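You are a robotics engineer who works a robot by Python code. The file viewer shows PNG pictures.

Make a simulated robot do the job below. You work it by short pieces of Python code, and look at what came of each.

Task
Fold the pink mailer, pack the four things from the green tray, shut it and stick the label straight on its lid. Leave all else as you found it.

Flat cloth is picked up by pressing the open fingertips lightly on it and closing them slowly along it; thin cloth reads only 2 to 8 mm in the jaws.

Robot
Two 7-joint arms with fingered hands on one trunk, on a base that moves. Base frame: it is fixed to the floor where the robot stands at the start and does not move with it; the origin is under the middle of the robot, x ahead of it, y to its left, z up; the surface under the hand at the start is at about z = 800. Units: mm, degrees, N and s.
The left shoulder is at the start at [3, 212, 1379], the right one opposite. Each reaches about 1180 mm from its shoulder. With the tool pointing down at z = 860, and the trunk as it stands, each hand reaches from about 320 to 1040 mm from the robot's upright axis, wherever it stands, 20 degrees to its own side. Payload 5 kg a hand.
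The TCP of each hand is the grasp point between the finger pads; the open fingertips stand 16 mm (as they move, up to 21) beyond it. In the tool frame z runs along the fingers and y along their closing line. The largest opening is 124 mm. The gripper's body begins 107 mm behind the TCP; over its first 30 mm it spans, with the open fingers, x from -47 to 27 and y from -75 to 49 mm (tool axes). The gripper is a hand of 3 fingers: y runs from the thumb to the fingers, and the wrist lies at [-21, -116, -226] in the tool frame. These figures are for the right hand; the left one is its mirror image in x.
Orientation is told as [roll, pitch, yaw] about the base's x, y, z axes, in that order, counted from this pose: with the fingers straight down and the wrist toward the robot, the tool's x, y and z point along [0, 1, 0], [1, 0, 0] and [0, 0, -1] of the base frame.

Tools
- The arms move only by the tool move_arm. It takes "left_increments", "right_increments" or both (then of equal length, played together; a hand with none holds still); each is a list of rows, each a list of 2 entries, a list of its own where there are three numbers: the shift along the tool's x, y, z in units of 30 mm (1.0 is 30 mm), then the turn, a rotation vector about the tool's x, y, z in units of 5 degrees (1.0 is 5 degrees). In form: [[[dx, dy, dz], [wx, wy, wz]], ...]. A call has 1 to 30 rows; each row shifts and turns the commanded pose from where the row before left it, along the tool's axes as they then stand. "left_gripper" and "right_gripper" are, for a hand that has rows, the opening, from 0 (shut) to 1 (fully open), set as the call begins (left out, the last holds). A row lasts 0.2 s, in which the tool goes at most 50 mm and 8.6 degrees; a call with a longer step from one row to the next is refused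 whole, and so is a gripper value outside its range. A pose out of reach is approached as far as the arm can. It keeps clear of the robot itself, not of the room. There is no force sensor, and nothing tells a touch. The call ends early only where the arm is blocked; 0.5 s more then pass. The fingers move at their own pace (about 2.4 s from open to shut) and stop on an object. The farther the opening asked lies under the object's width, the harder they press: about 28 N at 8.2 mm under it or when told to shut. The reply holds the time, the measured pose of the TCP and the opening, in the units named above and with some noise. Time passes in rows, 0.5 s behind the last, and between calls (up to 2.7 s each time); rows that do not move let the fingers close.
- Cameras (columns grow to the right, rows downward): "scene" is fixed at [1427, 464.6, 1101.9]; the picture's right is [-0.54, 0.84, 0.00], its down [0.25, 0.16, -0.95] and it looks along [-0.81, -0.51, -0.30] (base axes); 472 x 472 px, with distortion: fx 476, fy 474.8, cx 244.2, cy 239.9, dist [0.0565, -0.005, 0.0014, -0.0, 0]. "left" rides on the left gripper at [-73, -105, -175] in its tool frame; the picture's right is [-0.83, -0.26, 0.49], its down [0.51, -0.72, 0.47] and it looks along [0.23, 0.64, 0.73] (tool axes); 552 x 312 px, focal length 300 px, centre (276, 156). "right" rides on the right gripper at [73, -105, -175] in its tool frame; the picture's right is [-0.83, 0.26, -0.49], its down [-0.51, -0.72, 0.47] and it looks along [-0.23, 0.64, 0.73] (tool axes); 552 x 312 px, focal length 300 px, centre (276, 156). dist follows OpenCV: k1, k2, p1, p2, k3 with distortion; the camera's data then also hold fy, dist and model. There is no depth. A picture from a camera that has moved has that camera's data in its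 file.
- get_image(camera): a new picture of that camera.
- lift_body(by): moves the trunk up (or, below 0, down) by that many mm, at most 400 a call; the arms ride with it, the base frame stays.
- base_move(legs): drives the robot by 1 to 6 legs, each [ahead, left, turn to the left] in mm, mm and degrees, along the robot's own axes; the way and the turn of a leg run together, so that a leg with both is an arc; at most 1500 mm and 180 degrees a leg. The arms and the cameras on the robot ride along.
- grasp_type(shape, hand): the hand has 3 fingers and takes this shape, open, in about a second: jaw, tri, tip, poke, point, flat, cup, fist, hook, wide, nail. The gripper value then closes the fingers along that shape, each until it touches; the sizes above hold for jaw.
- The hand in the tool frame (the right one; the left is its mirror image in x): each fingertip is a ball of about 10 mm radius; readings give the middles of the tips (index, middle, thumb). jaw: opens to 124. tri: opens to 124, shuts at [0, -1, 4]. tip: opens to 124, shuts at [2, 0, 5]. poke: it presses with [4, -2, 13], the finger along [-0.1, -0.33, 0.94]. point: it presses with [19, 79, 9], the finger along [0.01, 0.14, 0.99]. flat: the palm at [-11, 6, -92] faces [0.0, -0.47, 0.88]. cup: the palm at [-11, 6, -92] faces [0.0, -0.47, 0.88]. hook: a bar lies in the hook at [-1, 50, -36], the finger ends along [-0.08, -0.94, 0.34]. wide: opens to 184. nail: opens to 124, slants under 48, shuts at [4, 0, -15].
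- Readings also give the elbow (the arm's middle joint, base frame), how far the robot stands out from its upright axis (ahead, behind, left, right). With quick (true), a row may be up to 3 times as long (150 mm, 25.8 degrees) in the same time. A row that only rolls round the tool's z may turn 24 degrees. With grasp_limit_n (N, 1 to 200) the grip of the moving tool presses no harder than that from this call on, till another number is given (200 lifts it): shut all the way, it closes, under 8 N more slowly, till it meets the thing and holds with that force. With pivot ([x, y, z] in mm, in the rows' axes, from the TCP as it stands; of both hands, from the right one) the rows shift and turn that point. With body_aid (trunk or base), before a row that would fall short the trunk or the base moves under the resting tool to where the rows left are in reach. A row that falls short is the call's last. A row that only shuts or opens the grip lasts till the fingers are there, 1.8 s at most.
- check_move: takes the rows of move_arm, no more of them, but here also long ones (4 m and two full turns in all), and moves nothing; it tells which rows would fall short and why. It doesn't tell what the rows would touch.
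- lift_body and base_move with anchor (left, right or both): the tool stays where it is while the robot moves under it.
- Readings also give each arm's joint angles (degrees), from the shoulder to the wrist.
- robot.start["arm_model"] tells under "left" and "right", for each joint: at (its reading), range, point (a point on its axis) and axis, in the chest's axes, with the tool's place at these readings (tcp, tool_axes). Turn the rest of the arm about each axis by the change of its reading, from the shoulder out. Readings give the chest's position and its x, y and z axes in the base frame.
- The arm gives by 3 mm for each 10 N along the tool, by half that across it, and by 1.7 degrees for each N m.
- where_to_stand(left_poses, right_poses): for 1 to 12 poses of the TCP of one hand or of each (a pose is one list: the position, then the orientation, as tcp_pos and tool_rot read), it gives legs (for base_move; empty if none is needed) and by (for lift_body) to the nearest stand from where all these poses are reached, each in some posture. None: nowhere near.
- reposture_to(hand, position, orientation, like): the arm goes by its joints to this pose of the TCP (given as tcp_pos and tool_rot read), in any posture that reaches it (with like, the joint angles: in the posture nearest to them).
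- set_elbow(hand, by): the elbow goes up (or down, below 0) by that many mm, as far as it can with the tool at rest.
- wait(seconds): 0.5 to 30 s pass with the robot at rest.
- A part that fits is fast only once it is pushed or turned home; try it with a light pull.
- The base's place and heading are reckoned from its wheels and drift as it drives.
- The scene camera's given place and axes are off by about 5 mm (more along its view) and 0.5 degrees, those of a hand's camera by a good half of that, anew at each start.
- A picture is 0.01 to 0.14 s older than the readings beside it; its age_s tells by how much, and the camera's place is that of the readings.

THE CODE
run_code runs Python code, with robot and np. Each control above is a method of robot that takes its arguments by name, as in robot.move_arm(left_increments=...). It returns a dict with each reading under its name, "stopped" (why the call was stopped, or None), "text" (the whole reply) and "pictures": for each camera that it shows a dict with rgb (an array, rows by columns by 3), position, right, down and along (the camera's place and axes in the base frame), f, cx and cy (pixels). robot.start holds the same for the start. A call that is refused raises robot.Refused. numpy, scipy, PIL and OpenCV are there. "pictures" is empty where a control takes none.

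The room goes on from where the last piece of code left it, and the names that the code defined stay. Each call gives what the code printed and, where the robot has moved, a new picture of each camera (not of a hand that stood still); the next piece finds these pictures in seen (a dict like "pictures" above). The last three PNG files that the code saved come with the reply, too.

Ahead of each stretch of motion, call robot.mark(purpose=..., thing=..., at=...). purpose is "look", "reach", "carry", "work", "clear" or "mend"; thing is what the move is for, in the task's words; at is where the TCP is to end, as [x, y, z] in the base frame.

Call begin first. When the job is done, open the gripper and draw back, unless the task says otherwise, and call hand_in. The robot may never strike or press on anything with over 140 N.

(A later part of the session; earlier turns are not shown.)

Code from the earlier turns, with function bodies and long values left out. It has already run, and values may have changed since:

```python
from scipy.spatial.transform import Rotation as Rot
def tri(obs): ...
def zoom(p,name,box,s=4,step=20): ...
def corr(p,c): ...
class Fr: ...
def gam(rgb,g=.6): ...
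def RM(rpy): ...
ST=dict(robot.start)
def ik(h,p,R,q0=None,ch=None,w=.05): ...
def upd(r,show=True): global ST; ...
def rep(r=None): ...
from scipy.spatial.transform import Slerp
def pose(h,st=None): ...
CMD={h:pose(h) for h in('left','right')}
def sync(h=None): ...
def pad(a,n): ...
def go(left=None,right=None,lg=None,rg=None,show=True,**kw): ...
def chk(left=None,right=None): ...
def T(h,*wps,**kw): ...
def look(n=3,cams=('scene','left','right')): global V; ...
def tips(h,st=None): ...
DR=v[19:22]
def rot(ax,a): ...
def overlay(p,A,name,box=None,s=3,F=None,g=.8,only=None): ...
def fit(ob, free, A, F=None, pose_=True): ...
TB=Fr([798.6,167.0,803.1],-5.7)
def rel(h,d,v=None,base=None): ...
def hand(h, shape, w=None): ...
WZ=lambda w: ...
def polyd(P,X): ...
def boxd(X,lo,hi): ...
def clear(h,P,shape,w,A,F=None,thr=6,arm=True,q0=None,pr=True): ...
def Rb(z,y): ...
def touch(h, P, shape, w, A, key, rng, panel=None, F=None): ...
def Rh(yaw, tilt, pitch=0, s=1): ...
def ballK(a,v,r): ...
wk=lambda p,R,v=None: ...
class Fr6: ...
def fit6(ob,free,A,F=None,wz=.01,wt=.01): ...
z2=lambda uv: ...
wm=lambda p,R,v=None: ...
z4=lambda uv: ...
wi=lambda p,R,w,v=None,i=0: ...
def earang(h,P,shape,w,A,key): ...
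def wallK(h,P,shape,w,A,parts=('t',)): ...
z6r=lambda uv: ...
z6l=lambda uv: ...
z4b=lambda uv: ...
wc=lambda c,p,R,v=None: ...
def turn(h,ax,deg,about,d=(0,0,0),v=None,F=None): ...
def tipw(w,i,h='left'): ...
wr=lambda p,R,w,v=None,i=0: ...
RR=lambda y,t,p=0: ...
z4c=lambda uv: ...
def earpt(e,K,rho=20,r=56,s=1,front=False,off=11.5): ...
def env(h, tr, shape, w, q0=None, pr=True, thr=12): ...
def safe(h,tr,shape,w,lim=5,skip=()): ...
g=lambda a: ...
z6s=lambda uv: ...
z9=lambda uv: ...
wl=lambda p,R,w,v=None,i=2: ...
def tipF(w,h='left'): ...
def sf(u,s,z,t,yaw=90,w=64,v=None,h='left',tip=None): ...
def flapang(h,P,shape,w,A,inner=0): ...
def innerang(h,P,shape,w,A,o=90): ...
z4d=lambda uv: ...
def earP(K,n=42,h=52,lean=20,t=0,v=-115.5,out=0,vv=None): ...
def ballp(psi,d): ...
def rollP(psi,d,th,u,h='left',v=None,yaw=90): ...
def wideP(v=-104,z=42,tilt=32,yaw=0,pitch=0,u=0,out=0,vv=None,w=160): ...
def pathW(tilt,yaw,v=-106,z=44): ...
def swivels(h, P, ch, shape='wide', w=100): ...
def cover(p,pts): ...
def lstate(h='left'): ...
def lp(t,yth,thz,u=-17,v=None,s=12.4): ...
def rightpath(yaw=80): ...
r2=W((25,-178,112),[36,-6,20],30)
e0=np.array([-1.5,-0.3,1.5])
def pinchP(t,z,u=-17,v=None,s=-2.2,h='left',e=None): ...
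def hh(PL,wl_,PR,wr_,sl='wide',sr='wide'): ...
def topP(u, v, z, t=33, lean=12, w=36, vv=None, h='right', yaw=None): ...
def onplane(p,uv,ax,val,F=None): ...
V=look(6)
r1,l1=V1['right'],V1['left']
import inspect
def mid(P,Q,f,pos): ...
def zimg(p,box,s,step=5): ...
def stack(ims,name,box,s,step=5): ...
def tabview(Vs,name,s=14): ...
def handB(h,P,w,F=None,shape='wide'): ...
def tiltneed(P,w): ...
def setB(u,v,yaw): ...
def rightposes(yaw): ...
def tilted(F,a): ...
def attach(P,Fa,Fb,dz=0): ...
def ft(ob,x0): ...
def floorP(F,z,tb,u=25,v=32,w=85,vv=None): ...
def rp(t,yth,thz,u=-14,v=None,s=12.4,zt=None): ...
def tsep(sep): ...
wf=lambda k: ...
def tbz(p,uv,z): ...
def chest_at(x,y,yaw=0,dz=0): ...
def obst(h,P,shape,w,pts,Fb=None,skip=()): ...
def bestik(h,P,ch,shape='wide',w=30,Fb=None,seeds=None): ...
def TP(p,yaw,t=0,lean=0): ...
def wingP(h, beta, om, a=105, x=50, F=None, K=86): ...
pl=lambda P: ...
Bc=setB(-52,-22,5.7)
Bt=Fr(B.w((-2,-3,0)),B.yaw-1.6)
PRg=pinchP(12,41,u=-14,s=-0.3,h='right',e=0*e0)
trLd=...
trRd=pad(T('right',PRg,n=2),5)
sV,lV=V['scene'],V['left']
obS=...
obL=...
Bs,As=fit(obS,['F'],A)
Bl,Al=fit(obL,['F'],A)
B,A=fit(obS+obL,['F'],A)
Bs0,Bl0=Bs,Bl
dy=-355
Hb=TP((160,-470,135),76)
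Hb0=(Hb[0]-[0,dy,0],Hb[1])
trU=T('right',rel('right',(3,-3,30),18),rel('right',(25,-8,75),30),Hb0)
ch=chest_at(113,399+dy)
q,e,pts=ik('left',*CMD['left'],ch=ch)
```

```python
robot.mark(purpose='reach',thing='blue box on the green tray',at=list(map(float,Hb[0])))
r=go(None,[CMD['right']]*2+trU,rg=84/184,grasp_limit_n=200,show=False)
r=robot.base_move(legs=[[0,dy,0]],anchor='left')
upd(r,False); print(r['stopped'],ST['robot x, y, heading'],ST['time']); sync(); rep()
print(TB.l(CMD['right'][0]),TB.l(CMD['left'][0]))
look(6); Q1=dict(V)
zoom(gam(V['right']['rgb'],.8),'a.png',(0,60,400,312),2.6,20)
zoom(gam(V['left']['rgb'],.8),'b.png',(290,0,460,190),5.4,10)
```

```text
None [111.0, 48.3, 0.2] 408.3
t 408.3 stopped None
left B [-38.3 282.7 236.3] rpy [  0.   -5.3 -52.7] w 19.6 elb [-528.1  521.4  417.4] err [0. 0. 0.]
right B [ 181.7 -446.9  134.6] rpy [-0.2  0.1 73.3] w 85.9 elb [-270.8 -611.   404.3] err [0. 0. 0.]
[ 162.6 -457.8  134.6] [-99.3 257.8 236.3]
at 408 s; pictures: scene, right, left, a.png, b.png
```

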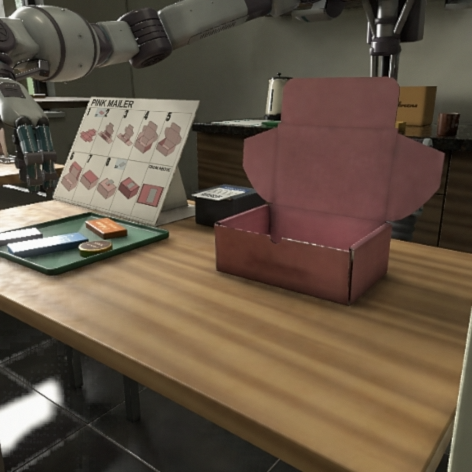

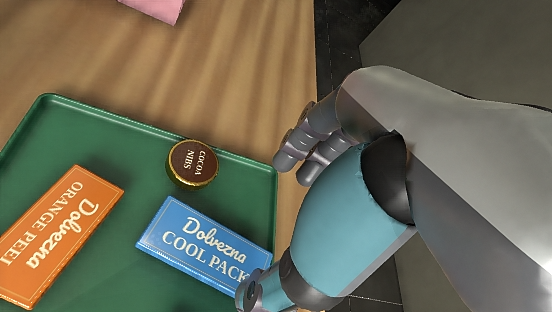

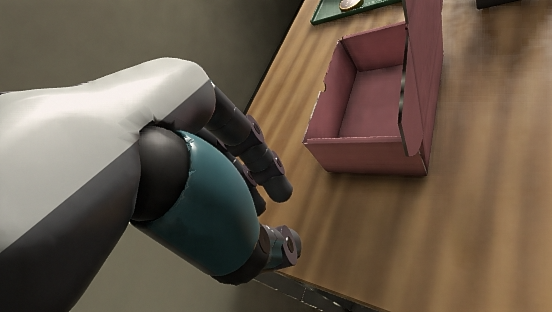

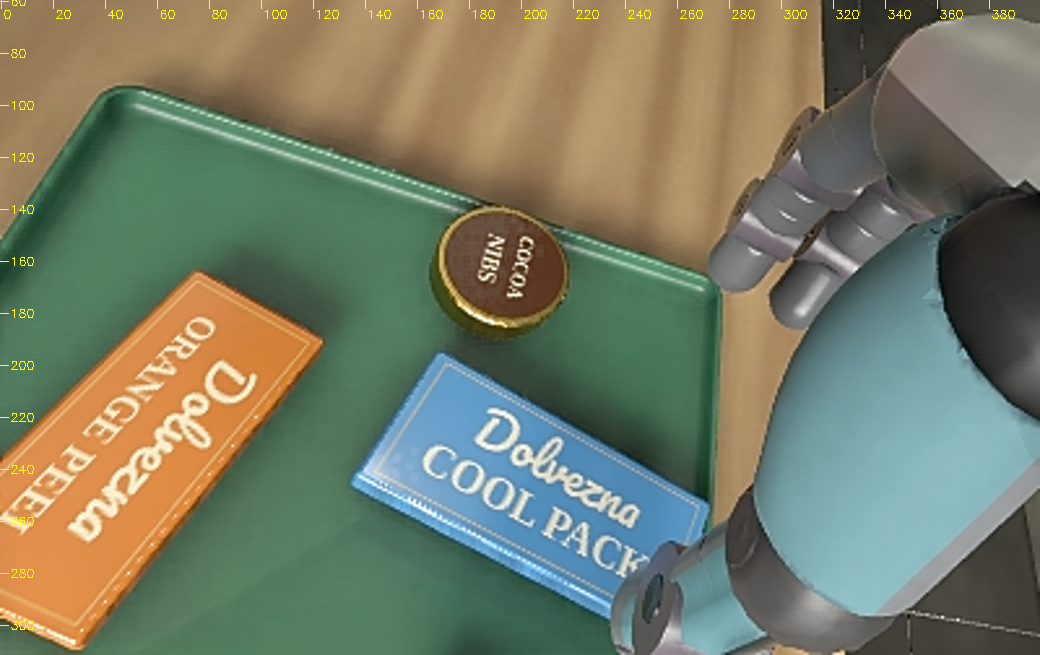

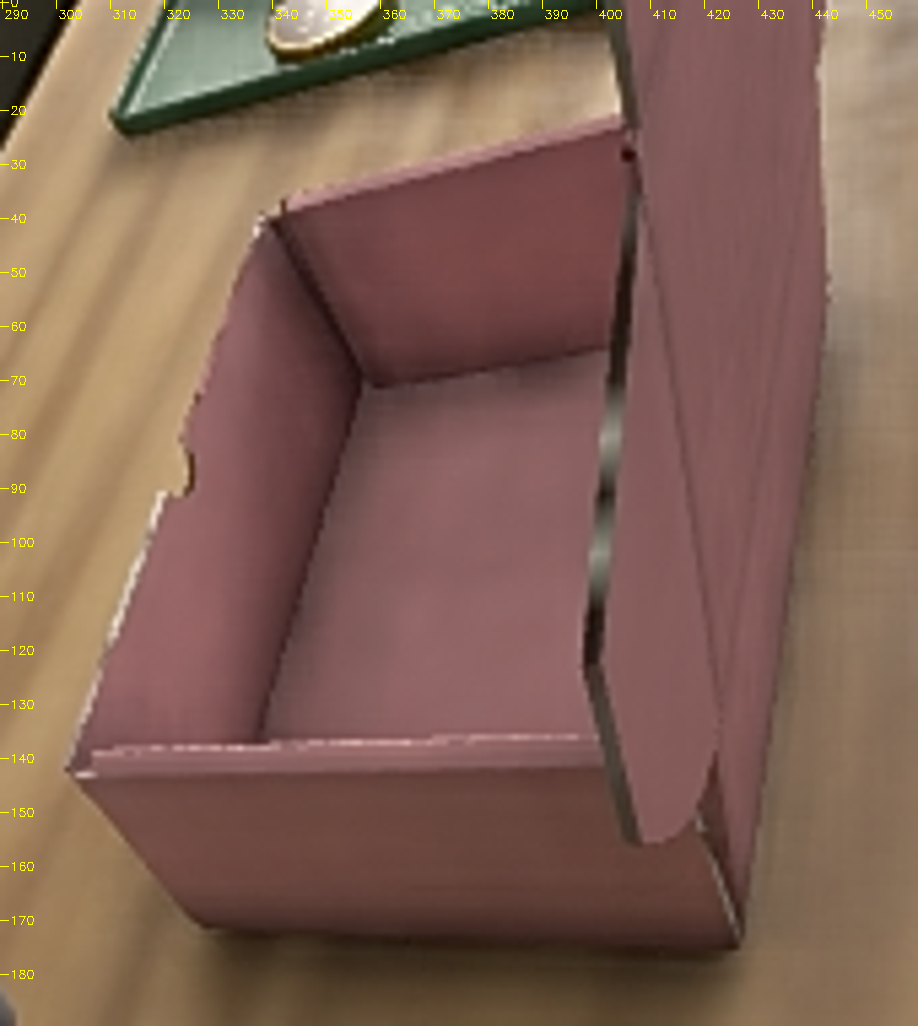

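```python
sV,lV,rV=V['scene'],V['left'],V['right']
obL=[(lV,'F',(159.5,114.5),(302,142)),(lV,'F',(159.5,-114.5),(337.5,39.7)),(lV,'oL',(77.5,116.5),(326.5,171)),(lV,'oL',(-77.5,116.5),(425.5,175)),(lV,'F',(148,0),(325,86.5)),(lV,'base',(76.5,-109),(357,71))]
Bl,Al=fit(obL,['F'],A); print('shift',Bl.c-Bl0.c,Bl.yaw-Bl0.yaw)
zoom(rV,'a.png',(125,130,285,305),6,10)
zoom(rV,'b.png',(0,150,135,312),6,10)
for n,a,b in[('blue rear-left',(88,238.7),(169,195)),('blue rear-right',(78,232),(136,243)),('blue front-left',(13.7,252),(272,253)),('orange c',(126.3,229),(75,163.5)),('orange d',(103.3,233.2),(124,190.5)),('orange a',(84.7,220.7),(31,306)),('tin',(94.6,245.3),(192.7,162.5))]:
    X,res=tri([(sV,a),(rV,b)]); print(n,np.round(TB.l(X),1),np.round(res,1))
```

```text
fit [752.3 147.7 803.1] -2.84 {'F': 85.7} res [-0.8 -0.9  1.1 -1.  -0.3 -1.2  0.6 -0.5 -0.1  3.2 -0.4  0.9]
shift [-0.9  1.4  0. ] -0.35760775544823176
blue rear-left [  98.5 -409.    14.9] [0.2 0.4]
blue rear-right [  83.8 -462.6   14.7] [0.7 1.5]
blue front-left [ 222.4 -443.2   14.4] [0.8 1.1]
orange c [  11.4 -404.3   15.2] [0.5 1.2]
orange d [  58.  -417.    14.7] [0.4 0.8]
orange a [  29.4 -520.7   16.2] [0.6 1.6]
tin [ 113.8 -364.5   15.2] [0.8 1.3]
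at 408 s; pictures: a.png, b.png
```

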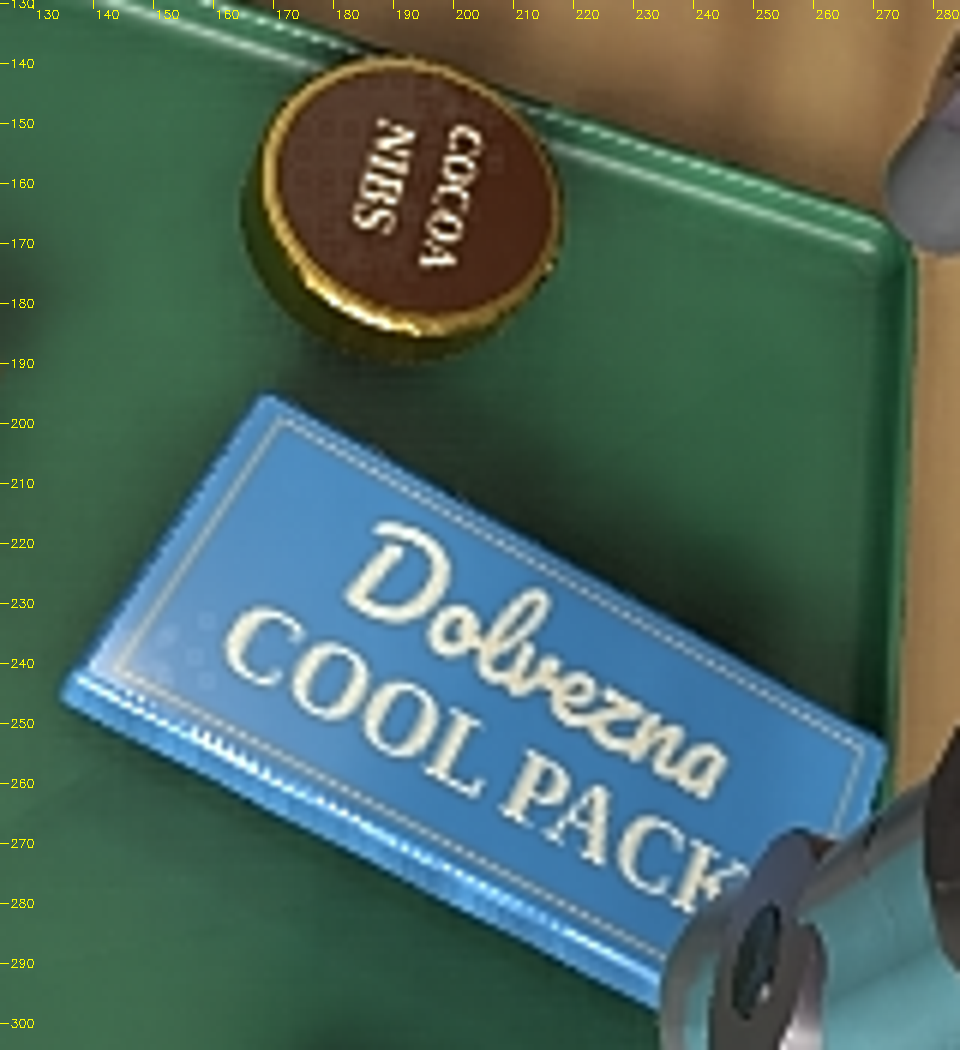

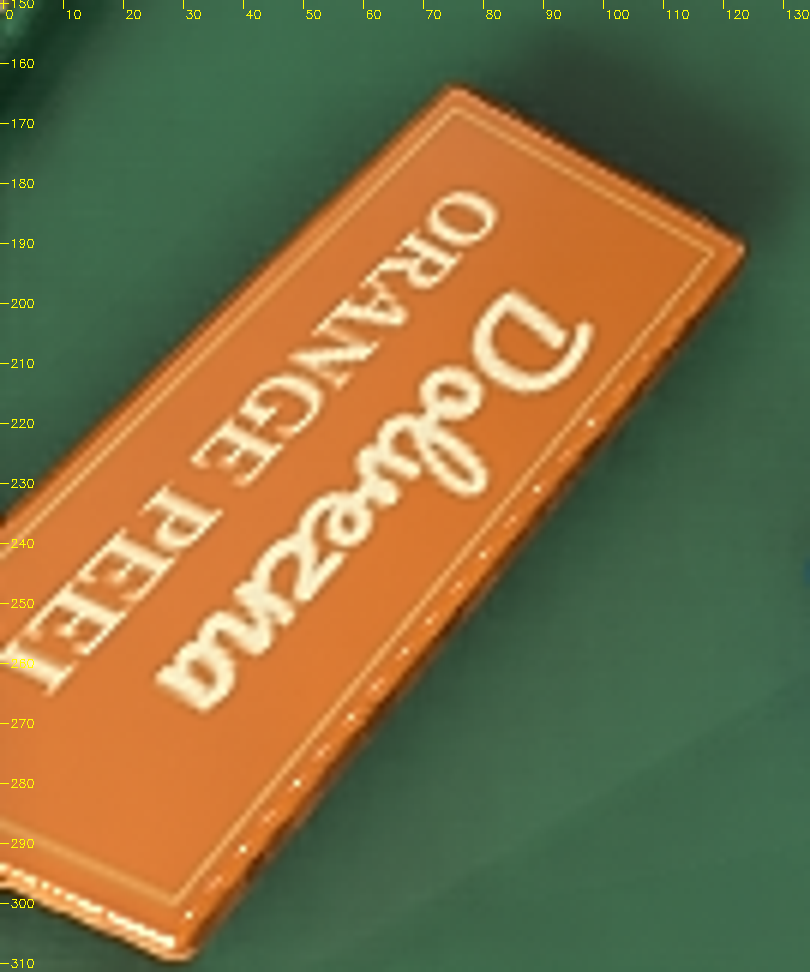

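```python
DR=DR+np.array([-0.5,1.0,-0.1]); B=Fr(B.c+[-0.5,1.2,0],B.yaw-0.2)
look(12,('scene',)); sV=V['scene']
cb=np.array([153.1,-452.9]); eb=np.array([np.cos(np.radians(74.6)),np.sin(np.radians(74.6))]); el=np.array([eb[1],-eb[0]])
for h in(13.5,15,17):
    X=np.array([tbz(sV,uv,h)[:2] for uv in[(35,227),(41.7,233.2),(0,240),(0,232.5),(78,232),(6.3,243.8)]]); print(h,np.round(X).tolist(),'across',np.round((X-cb)@eb,1),'along',np.round((X-cb)@el))
zoom(gam(sV['rgb'],.7),'a.png',(0,218,60,260),17,5)
nm,c,r_=hand('right','wide',66)
for n in ['i1','i2','i3','m3','t1','t2','t3']:
    idx=[i for i,a in enumerate(nm) if a==n]; print(n,np.round(c[idx[0]]),np.round(c[idx[-1]]),r_[idx[0]])
print([ (w,round(float(WZ(w)),1)) for w in(0,20,50,60,70,108,120,130)], ST['right_fingertips'])
```

```text
13.5 [[115.0, -565.0], [130.0, -514.0], [202.0, -534.0], [178.0, -582.0], [81.0, -466.0], [206.0, -502.0]] across [-118.5  -65.   -64.9 -117.8  -31.4  -33.3] along [ -6.  -6.  68.  58. -66.  64.]
15 [[118.0, -561.0], [133.0, -509.0], [204.0, -529.0], [180.0, -577.0], [84.0, -461.0], [208.0, -497.0]] across [-113.1  -59.8  -59.8 -112.3  -26.3  -28.3] along [ -5.  -5.  69.  59. -64.  65.]
17 [[121.0, -554.0], [136.0, -503.0], [207.0, -522.0], [183.0, -570.0], [88.0, -455.0], [211.0, -491.0]] across [-105.8  -52.9  -52.8 -105.   -19.7  -21.6] along [ -4.  -3.  70.  60. -62.  66.]
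i1 [  13.   31. -100.] [ 10.  67. -49.] 12.0
i2 [ 10.  67. -49.] [  8.  55. -16.] 11.5
i3 [  8.  55. -16.] [ 8. 42.  3.] 9.5
m3 [-16.  55. -16.] [-16.  42.   3.] 9.5
t1 [   5.  -52. -121.] [  2. -67. -61.] 18.0
t2 [  2. -67. -61.] [  0. -46. -24.] 12.5
t3 [  0. -46. -24.] [  0. -44.   3.] 11.3
[(0, 4.0), (20, 3.8), (50, 3.6), (60, 3.5), (70, 3.4), (108, 3.1), (120, 3.0), (130, 0.7)] [[8.3, 51.5, 5.4], [-14.9, 50.9, 4.6], [-0.5, -52.5, 3.9]]
at 408 s; pictures: a.png
```

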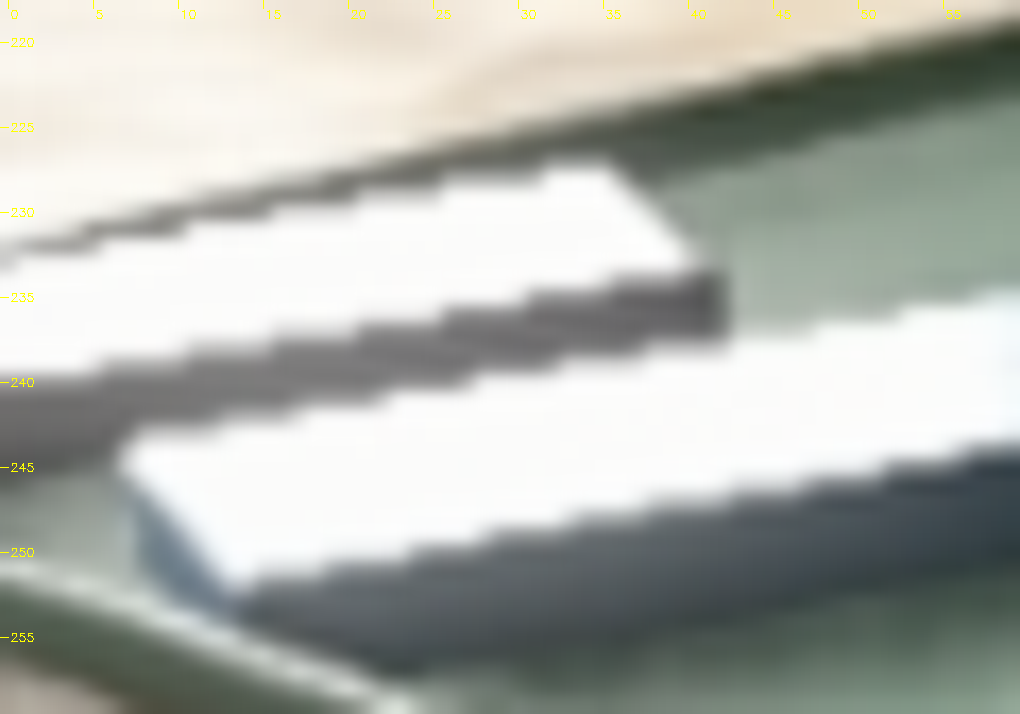

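```python
g=cb+8*el+1.5*eb
Pg=TP((g[0],g[1],16),74.6)
tr=T('right',TP((g[0],g[1],50),74.6)+(30,),Pg+(12,))
print(env('right',tr,'wide',64,pr=False)['card'] if 'card' in env('right',tr,'wide',64,pr=False) else '')
robot.mark(purpose='reach',thing='cool pack (blue) on the green tray',at=list(map(float,Pg[0])))
r=go(None,tr,rg=65/184,grasp_limit_n=15)
print(np.round(TB.l(tips('right')),1))
look(3,('right','scene'))
zoom(gam(V['right']['rgb'],.8),'a.png',(60,60,460,312),2.6,20)
zoom(gam(V['scene']['rgb'],.7),'b.png',(0,190,130,280),8,10)
```

```text
(23, 'forearm', 6)
t 410.9 stopped None
left B [-38.9 281.7 236.4] rpy [ -0.   -5.4 -52.4] w 19.6 elb [-529.4  518.3  417.4] err [-0.1  0.3  0.1]
right B [ 181.2 -443.1   20.5] rpy [-0.4 -0.2 71.4] w 64.9 elb [-265.1 -576.2  359. ] err [-1.5  0.1  4.5]
[[ 163.2 -411.8   15.6]
 [ 186.4 -417.6   16. ]
 [ 148.1 -494.9   16. ]]
at 411 s; pictures: scene, right, a.png, b.png
```

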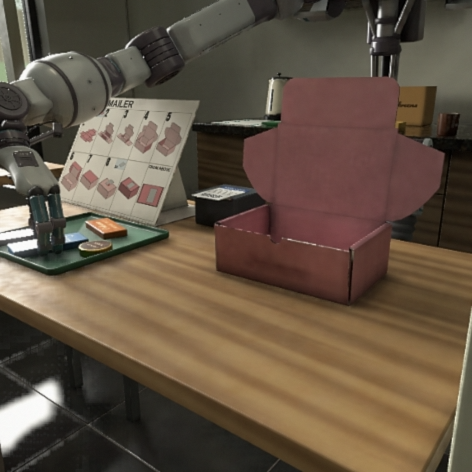

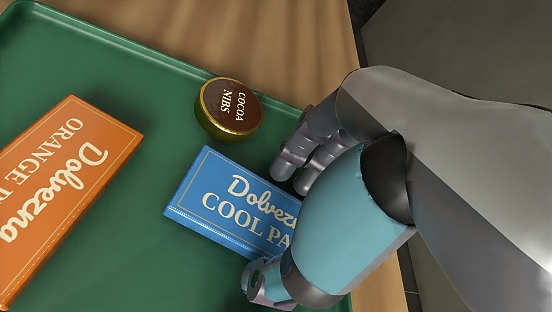

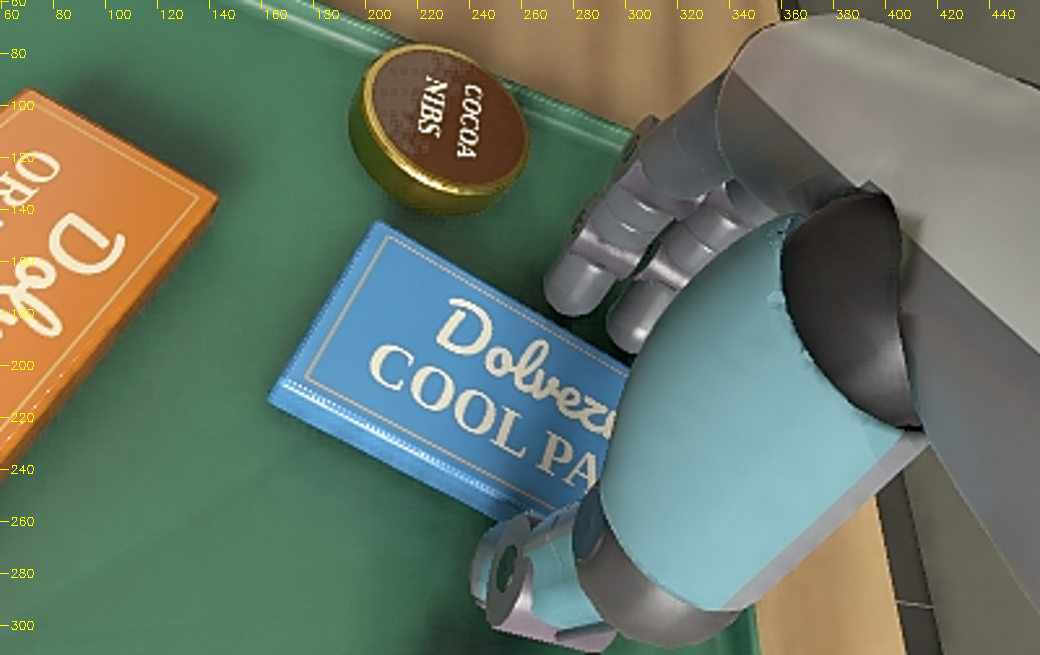

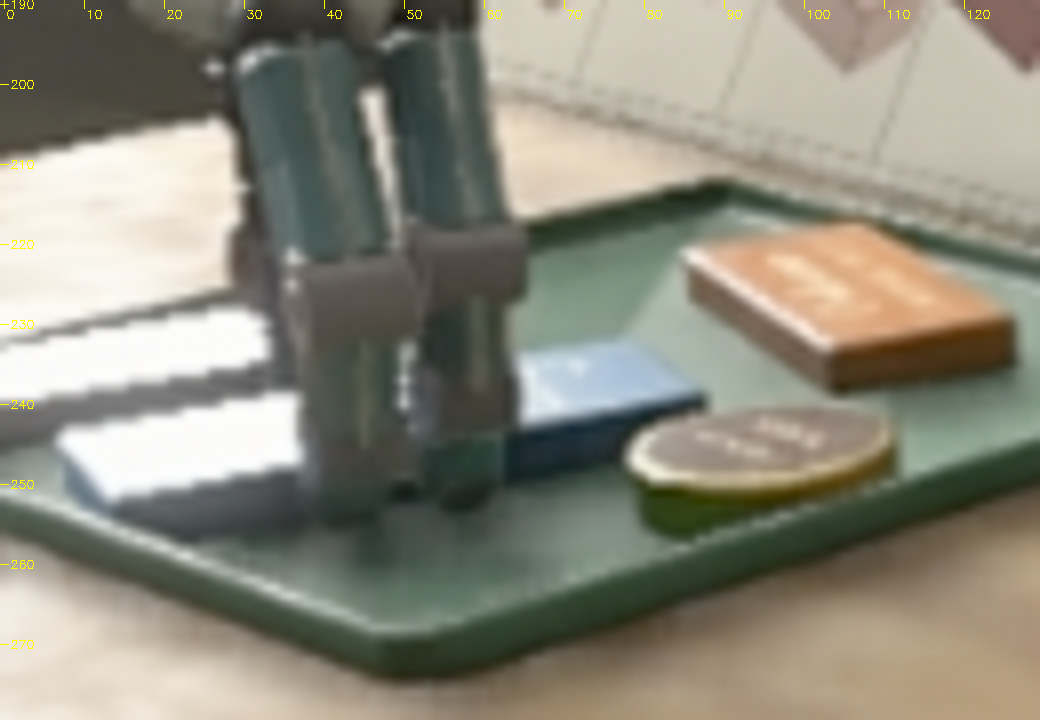

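```python
def tcp_from_cam(h):
    p=robot.get_image(h); p=p['pictures'][h] if 'pictures' in p else p
    R=pose(h)[1]; return np.array(p['position'])-R@np.array([73 if h=='right' else -73,-105,-175])
print([np.round(TB.l(tcp_from_cam('right')),1) for _ in range(3)])
r2=V['right']; r1=Q1['right']
zoom(gam(r2['rgb'],.8),'a.png',(150,130,300,300),6,10)
for n,a,b in[('rear-left',(169,195),(205,144.5)),('rear-right top',(136.5,242.5),(166.5,206)),('rear-right bottom',(134.5,246.5),(162.5,214.5)),('orange d',(124,190.5),(143.5,135))]:
    X,res=tri([(r1,a),(r2,b)]); print(n,np.round(TB.l(X),1),np.round(res,1))
print(ST['right_joint angles'])
```

```text
Traceback (most recent call last):
  File "code269", line 4, in <module>
    print([np.round(TB.l(tcp_from_cam('right')),1) for _ in range(3)])
                         ~~~~~~~~~~~~^^^^^^^^^
  File "code269", line 2, in tcp_from_cam
    p=robot.get_image(h); p=p['pictures'][h] if 'pictures' in p else p
TypeError: Robot.__getattr__.<locals>.call() takes 0 positional arguments but 1 was given
at 411 s; pictures: none, as the robot has not moved
```

```python
def tcp_from_cam(h):
    p=robot.get_image(camera=h)['pictures'][h]
    R=pose(h)[1]; return np.array(p['position'])-R@np.array([73 if h=='right' else -73,-105,-175])
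print([np.round(TB.l(tcp_from_cam('right')),1) for _ in range(3)])
r2=V['right']; r1=Q1['right']
zoom(gam(r2['rgb'],.8),'a.png',(150,130,300,300),6,10)
for n,a,b in[('rear-left',(169,195),(205,144.5)),('rear-right top',(136.5,242.5),(166.5,206)),('rear-right bottom',(134.5,246.5),(162.5,214.5)),('orange d',(124,190.5),(143.5,135))]:
    X,res=tri([(r1,a),(r2,b)]); print(n,np.round(TB.l(X),1),np.round(res,1))
print(ST['right_joint angles'])
```

```text
[array([ 158.6, -453.1,   20.9]), array([ 158.6, -453.1,   20.9]), array([ 158.6, -453.1,   20.9])]
rear-left [  98.1 -408.5   14.2] [0.2 0.2]
rear-right top [  82.6 -461.6   16. ] [0.4 0.5]
rear-right bottom [  83.  -461.7    1.7] [0.1 0. ]
orange d [  57.3 -416.1   13.8] [0.1 0. ]
[61.5, 35.3, -58.0, 44.2, 100.4, -64.2, -77.5]
at 411 s; pictures: a.png
```

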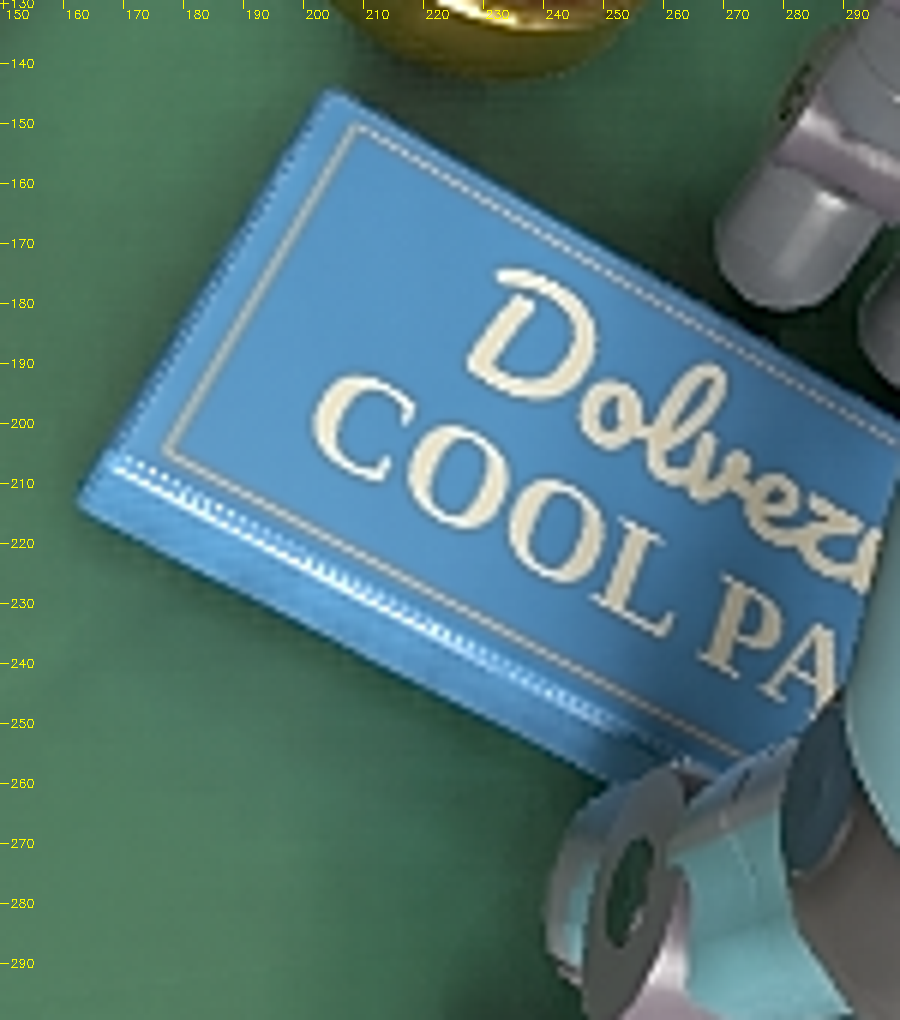

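```python
r=go(None,[rel('right',(0,0,-4))[:2]],show=False)
print(np.round(TB.l(pose('right')[0]),1),np.round(TB.l(tips('right')),1))
r=go(None,[CMD['right']]*3,rg=0.0,grasp_limit_n=15)
print(np.round(TB.l(tips('right')),1),ST['right_fingertips'])
```

```text
[ 159.9 -453.7   17.5] [[ 163.4 -411.9   12.5]
 [ 186.6 -417.7   12.8]
 [ 148.3 -494.9   13.2]]
t 412.5 stopped None
left B [-38.3 283.3 237.3] rpy [ -0.   -5.4 -52.4] w 19.6 elb [-530.9  514.6  416.1] err [0.4 1.9 1. ]
right B [ 181.6 -443.1   17.7] rpy [-0.3  0.  71.4] w 53.5 elb [-263.1 -577.4  358.4] err [-1.1 -0.   5.7]
[[ 160.6 -417.1   12.6]
 [ 184.7 -424.    12.6]
 [ 149.1 -491.    13.5]] [[9.3, 35.3, 5.1], [-15.7, 35.1, 5.2], [0.7, -39.0, 4.2]]
at 413 s; pictures: scene, right
```

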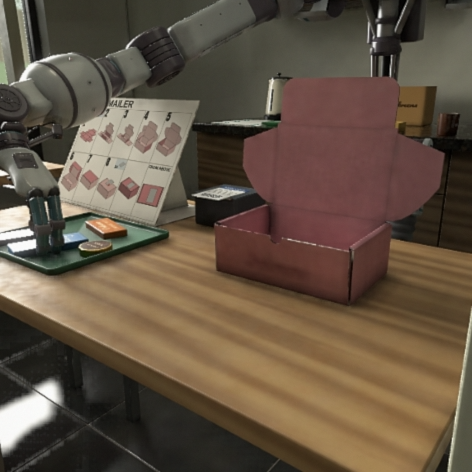

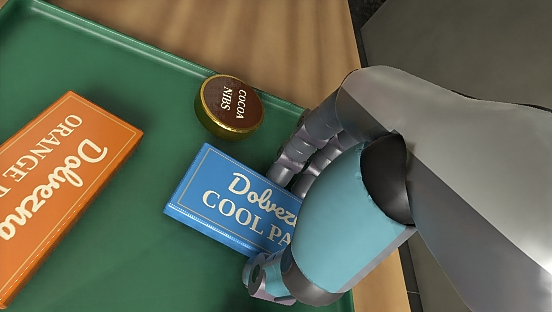

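```python
CMD['right']=(CMD['right'][0]+np.array([-0.5,0,4.5]),CMD['right'][1])
def BP(p,yaw=91,v=None,lean=0): return (B.w(p),B.R@rot((0,1,0),lean)@RM([0,0,yaw]),v)
def carrypath(u,v,z,yaw=91,hz=140):
    p=TB.l(CMD['right'][0]); R=CMD['right'][1]; Pe=BP((u+6,v-4,hz-12),yaw,30)
    Rm=Slerp([0,1],Rot.from_matrix([R,Pe[1]]))
    return T('right',(TB.w(p+[0,0,35]),R,16),(TB.w(p+[-12,25,95]),Rm(.1).as_matrix(),None),(B.w((60,-220,hz+8)),Rm(.6).as_matrix(),None),(B.w((u+18,v-45,hz+3)),Rm(.95).as_matrix(),None),Pe,BP((u,v,z+30),yaw,28),BP((u,v,z),yaw,11))
tr=carrypath(3,2,15.5)
q=None
for k,P in enumerate(tr): print(k,np.round(B.l(P[0])),end=' '); q=clear('right',P,'wide',54,A,thr=14,q0=q)
safe('right',tr,'wide',54,skip=('tray','table')); chk(None,tr)
```

```text
0 [ 182. -443.   21.] table:i3 10,m3 10,t3 9 | tray:i2 10,i3 -6,m2 10,m3 -6,t3 -8    q [62, 35, -58, 43, 100, -65, -78] e 0.0 elbTB [-276, -608, 361]
1 [ 182. -443.   37.] tray:i3 10,m3 10,t3 8    q [62, 36, -58, 45, 100, -65, -76] e 0.0 elbTB [-278, -617, 367]
2 [ 182. -442.   60.]     q [63, 37, -58, 49, 100, -66, -74] e 0.0 elbTB [-280, -628, 375]
3 [ 175. -426.  101.]     q [64, 40, -59, 55, 99, -68, -69] e 0.0 elbTB [-284, -645, 388]
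4 [ 165. -406.  118.]     q [64, 41, -59, 60, 99, -68, -66] e 0.0 elbTB [-287, -652, 391]
5 [ 149. -379.  128.]     q [64, 42, -60, 66, 98, -67, -62] e 0.0 elbTB [-292, -659, 391]
6 [ 128. -347.  136.]     q [63, 43, -60, 72, 97, -66, -59] e 0.0 elbTB [-297, -665, 390]
7 [ 106. -312.  142.]     q [63, 43, -61, 78, 95, -66, -55] e 0.0 elbTB [-300, -667, 387]
8 [  84. -275.  146.]     q [63, 43, -62, 82, 93, -65, -51] e 0.0 elbTB [-299, -664, 384]
9 [  66. -238.  148.]     q [63, 41, -63, 85, 92, -64, -48] e 0.0 elbTB [-295, -655, 380]
10 [  55. -202.  148.]     q [63, 39, -64, 87, 90, -64, -45] e 0.0 elbTB [-287, -640, 376]
11 [  46. -164.  148.]     q [64, 37, -65, 88, 88, -64, -43] e 0.0 elbTB [-277, -620, 371]
12 [  38. -125.  147.]     q [64, 34, -66, 88, 87, -64, -41] e 0.0 elbTB [-267, -597, 366]
13 [ 31. -87. 145.]     q [65, 30, -68, 87, 85, -63, -40] e 0.0 elbTB [-257, -572, 362]
14 [ 23. -52. 144.]     q [65, 27, -69, 86, 84, -63, -39] e 0.0 elbTB [-249, -548, 359]
15 [ 15. -19. 138.]     q [65, 24, -70, 86, 83, -63, -37] e 0.0 elbTB [-243, -524, 354]
16 [  8.  -1. 125.] card:forearm 19,upper 21    q [64, 23, -70, 85, 82, -62, -37] e 0.0 elbTB [-243, -511, 347]
17 [ 5.  1. 97.] tuck:cam 10 | card:forearm 7,upper 9    q [63, 22, -71, 83, 81, -60, -39] e 0.0 elbTB [-249, -507, 335]
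18 [ 4.  2. 64.] lid:cam 8 | tuck:cam 6 | wR:cam 13 | card:forearm -7,upper -4    q [61, 21, -72, 81, 80, -58, -41] e 0.0 elbTB [-256, -502, 322]
19 [ 3.  2. 42.] lid:cam 2 | tuck:cam 5 | wR:cam 2 | card:forearm -17,upper -11    q [60, 21, -72, 79, 80, -57, -42] e 0.0 elbTB [-261, -497, 313]
20 [ 3.  2. 28.] base:i3 13,m3 13,t3 11 | lid:cam 1 | tuck:cam 10 | wR:cam 0 | card:forearm -23,upper -15    q [59, 20, -72, 78, 80, -56, -43] e 0.0 elbTB [-264, -494, 308]
21 [ 3.  2. 18.] base:i3 3,m3 3,t3 2 | lid:cam 0 | wR:cam -1 | table:i3 7,m3 7,t3 6 | card:forearm -28,upper -18    q [59, 20, -72, 77, 80, -56, -44] e 0.0 elbTB [-266, -492, 304]
22 [ 3.  2. 16.] base:i3 1,m3 1,t3 -1 | lid:cam -0 | wR:cam -1 | table:i3 5,m3 5,t3 3 | card:forearm -29,upper -18    q [59, 20, -72, 77, 80, -56, -44] e 0.0 elbTB [-266, -491, 303]
right {'tray': (-8, 't3', 0), 'card': (-29, 'forearm', 22)} q [59, 20, -72, 77, 80, -56, -44]
Traceback (most recent call last):
  File "code272", line 10, in <module>
    safe('right',tr,'wide',54,skip=('tray','table')); chk(None,tr)
    ~~~~^^^^^^^^^^^^^^^^^^^^^^^^^^^^^^^^^^^^^^^^^^^^
  File "code101", line 19, in safe
    b=env(h,tr,shape,w); assert all(v[0]>=lim for k,v in b.items() if k not in skip),b
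                                ~~~^^^^^^^^^^^^^^^^^^^^^^^^^^^^^^^^^^^^^^^^^^^^^^^^^
AssertionError: {'tray': (-8, 't3', 0), 'card': (-29, 'forearm', 22)}
at 413 s; pictures: none, as the robot has not moved
```

```python
robot.mark(purpose='carry',thing='cool pack (blue) into the pink mailer',at=list(map(float,tr[-1][0])))
r=robot.set_elbow(hand='right',by=45); upd(r); print(ST['right_joint angles'],TB.l(ST['right_elbow']))
q=None
for k,P in enumerate(tr):
    q=clear('right',P,'wide',54,A,thr=14,q0=q,pr=k%4==0 or k>19)
env('right',tr,'wide',54)
```

```text
t 413.6 stopped None
left B [-38.4 283.4 237.1] rpy [ -0.   -5.3 -52.3] w 19.6 elb [-530.4  516.9  413.1] err [0.3 2.  0.8]
right B [ 181.3 -443.1   17.4] rpy [-0.4  0.  71.4] w 50.8 elb [-252.2 -591.5  399.4] err [-0.9  0.1  0.9]
[69.1, 37.4, -79.5, 43.6, 118.7, -57.5, -80.6] [-264.9 -625.4  399.4]
table:i3 10,m3 10,t3 9 | tray:i2 10,i3 -6,m2 10,m3 -6,t3 -8    q [70, 37, -80, 43, 119, -58, -80] e 0.0 elbTB [-262, -621, 400]
    q [75, 44, -82, 60, 115, -59, -69] e 0.0 elbTB [-272, -666, 449]
    q [78, 46, -86, 82, 108, -53, -53] e 0.0 elbTB [-277, -678, 463]
    q [79, 36, -89, 88, 101, -50, -42] e 0.0 elbTB [-236, -611, 457]
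    q [79, 25, -92, 85, 96, -48, -37] e 0.0 elbTB [-206, -522, 440]
base:i3 13,m3 13,t3 11 | lid:cam 1 | tuck:cam 10 | wR:cam 0    q [72, 22, -93, 78, 95, -43, -43] e 0.0 elbTB [-219, -501, 389]
base:i3 3,m3 3,t3 2 | lid:cam 0 | wR:cam -1 | table:i3 7,m3 7,t3 6    q [72, 22, -93, 77, 95, -43, -43] e 0.0 elbTB [-221, -498, 383]
base:i3 1,m3 1,t3 -1 | lid:cam -0 | wR:cam -1 | table:i3 5,m3 5,t3 3    q [72, 22, -93, 77, 95, -43, -44] e 0.0 elbTB [-221, -497, 382]
right {'tray': (-8, 't3', 0)} q [72, 22, -93, 77, 95, -43, -44]
at 414 s; pictures: scene
```

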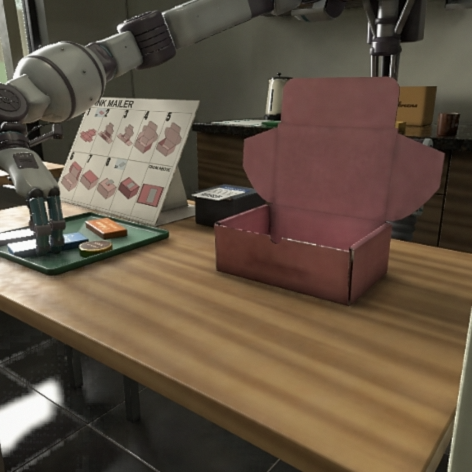

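```python
tr=carrypath(4,2,15.5,yaw=93.5)
k=[i for i,P in enumerate(tr) if B.l(P[0])[1]>-6][0]
r=go(None,tr[:k+1])
print(ST['right_joint angles'],TB.l(ST['right_elbow']),ST['right_fingertips'])
env('right',tr[k+1:],'wide',54)
look(3)
overlay(V['right'],A,'a.png',None,2)
zoom(gam(V['scene']['rgb'],.8),'b.png',(200,100,420,310),4.5,20)
```

```text
t 418.2 stopped None
left B [-37.9 283.  237.4] rpy [ -0.   -5.3 -52.3] w 19.6 elb [-533.2  517.8  414.8] err [0.8 1.6 1.1]
right B [ 11.  -2. 124.] rpy [-0.6  0.  93.3] w 50.7 elb [-187.8 -486.2  438.9] err [ 1.6 -0.5 -0.7]
[78.6, 24.5, -91.7, 83.8, 97.7, -48.3, -40.4] [-206.3 -516.7  438.9] [[9.6, 33.5, 4.0], [-15.8, 35.0, 5.1], [-0.3, -37.1, 3.2]]
right {} q [71, 21, -93, 75, 97, -44, -48]
at 418 s; pictures: scene, right, a.png, b.png
```

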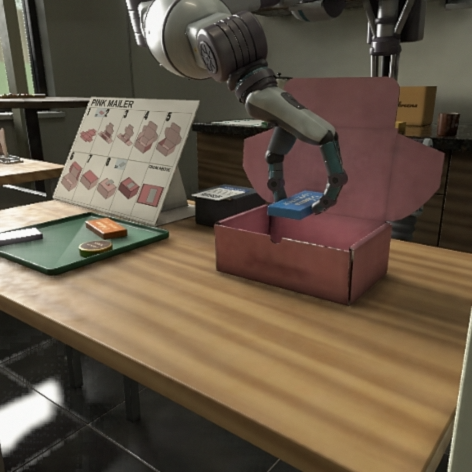

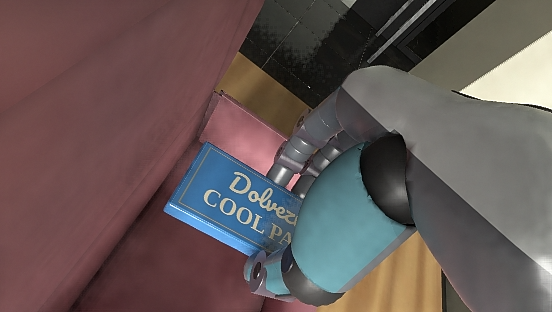

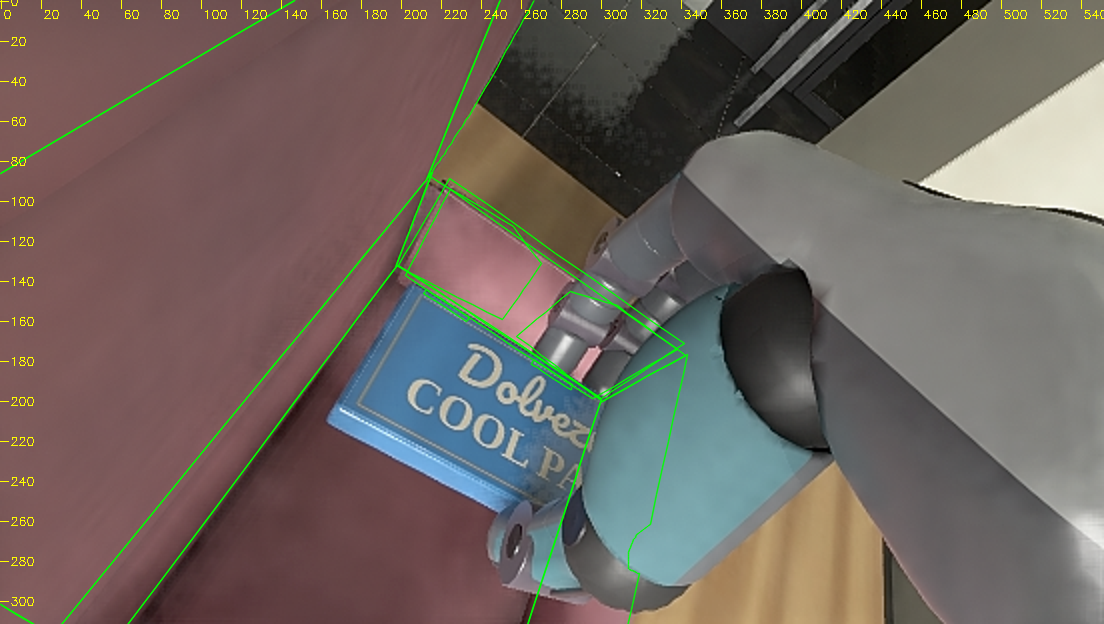

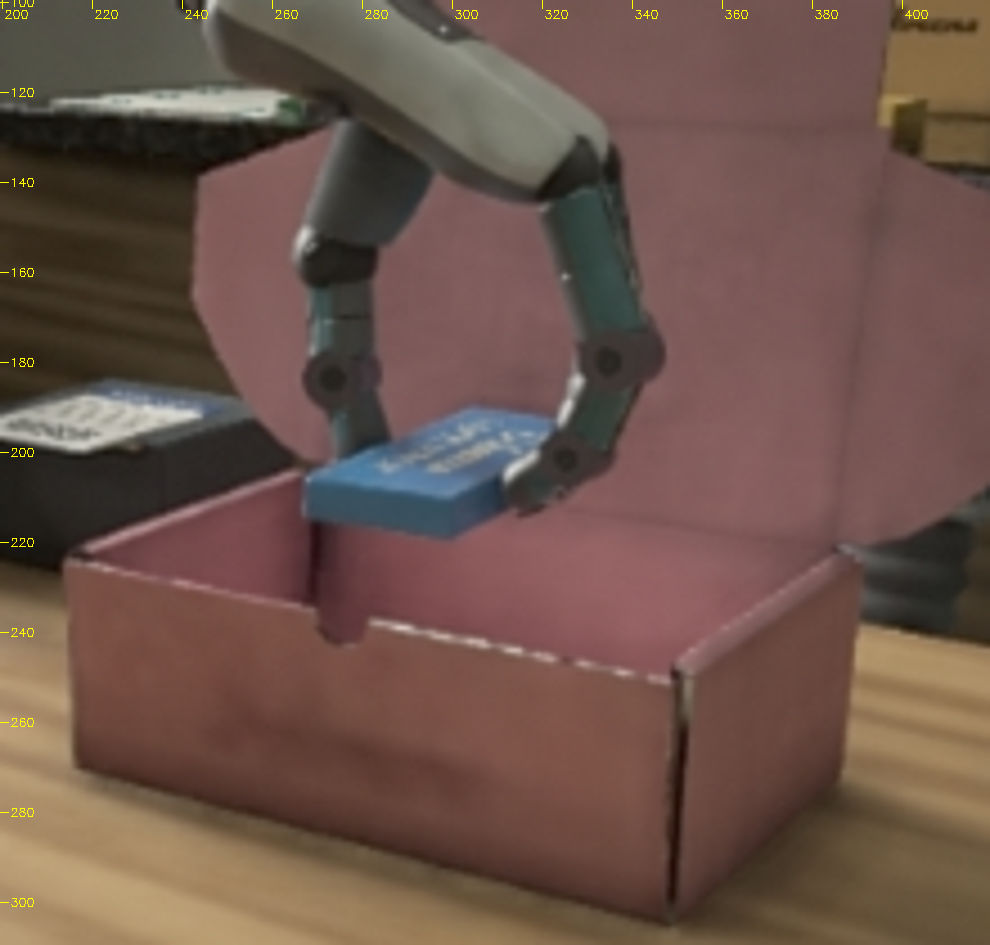

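```python
tr2=T('right',BP((4,1,45),93.5,28),BP((3.5,1,16),93.5,11))
r=go(None,tr2)
print(TB.l(ST['right_elbow']))
look(8,('scene','right')); sV=V['scene']
zoom(gam(sV['rgb'],.6),'a.png',(0,218,60,260),17,5)
overlay(V['right'],A,'b.png',None,2)
for al,ln in((42,0),(30,0),(30,-4),(25,-6)):
    g=cb+al*el-86*eb; P=TP((g[0],g[1],16.5),74.6,0,ln); q,e,pts=ik('right',P[0],P[1],[72,36,-80,35,119,-60,-85]); print(al,ln,np.round(q),round(e,1),obst('right',P,'wide',64,pts,skip=('tray','table')))
```

```text
t 420.1 stopped None
left B [-38.4 283.  237.4] rpy [ -0.   -5.3 -52.3] w 19.6 elb [-530.3  520.4  414.7] err [0.3 1.6 1.1]
right B [ 3.9  1.5 16.5] rpy [-0.2 -0.1 93.3] w 48.2 elb [-206.4 -463.7  380. ] err [0.4 0.5 0.5]
[-226.1 -495.3  380. ]
42 0 [ 70.  33. -77.  24. 123. -68. -95.] 0.1 (65, 'card', 'forearm')
30 0 [ 69.  37. -78.  32. 122. -65. -91.] 0.0 (60, 'card', 'forearm')
30 -4 [ 68.  41. -77.  39. 122. -60. -91.] 0.0 (53, 'card', 'forearm')
25 -6 [ 67.  43. -77.  44. 122. -56. -90.] 0.0 (50, 'card', 'forearm')
at 420 s; pictures: scene, right, a.png, b.png
```

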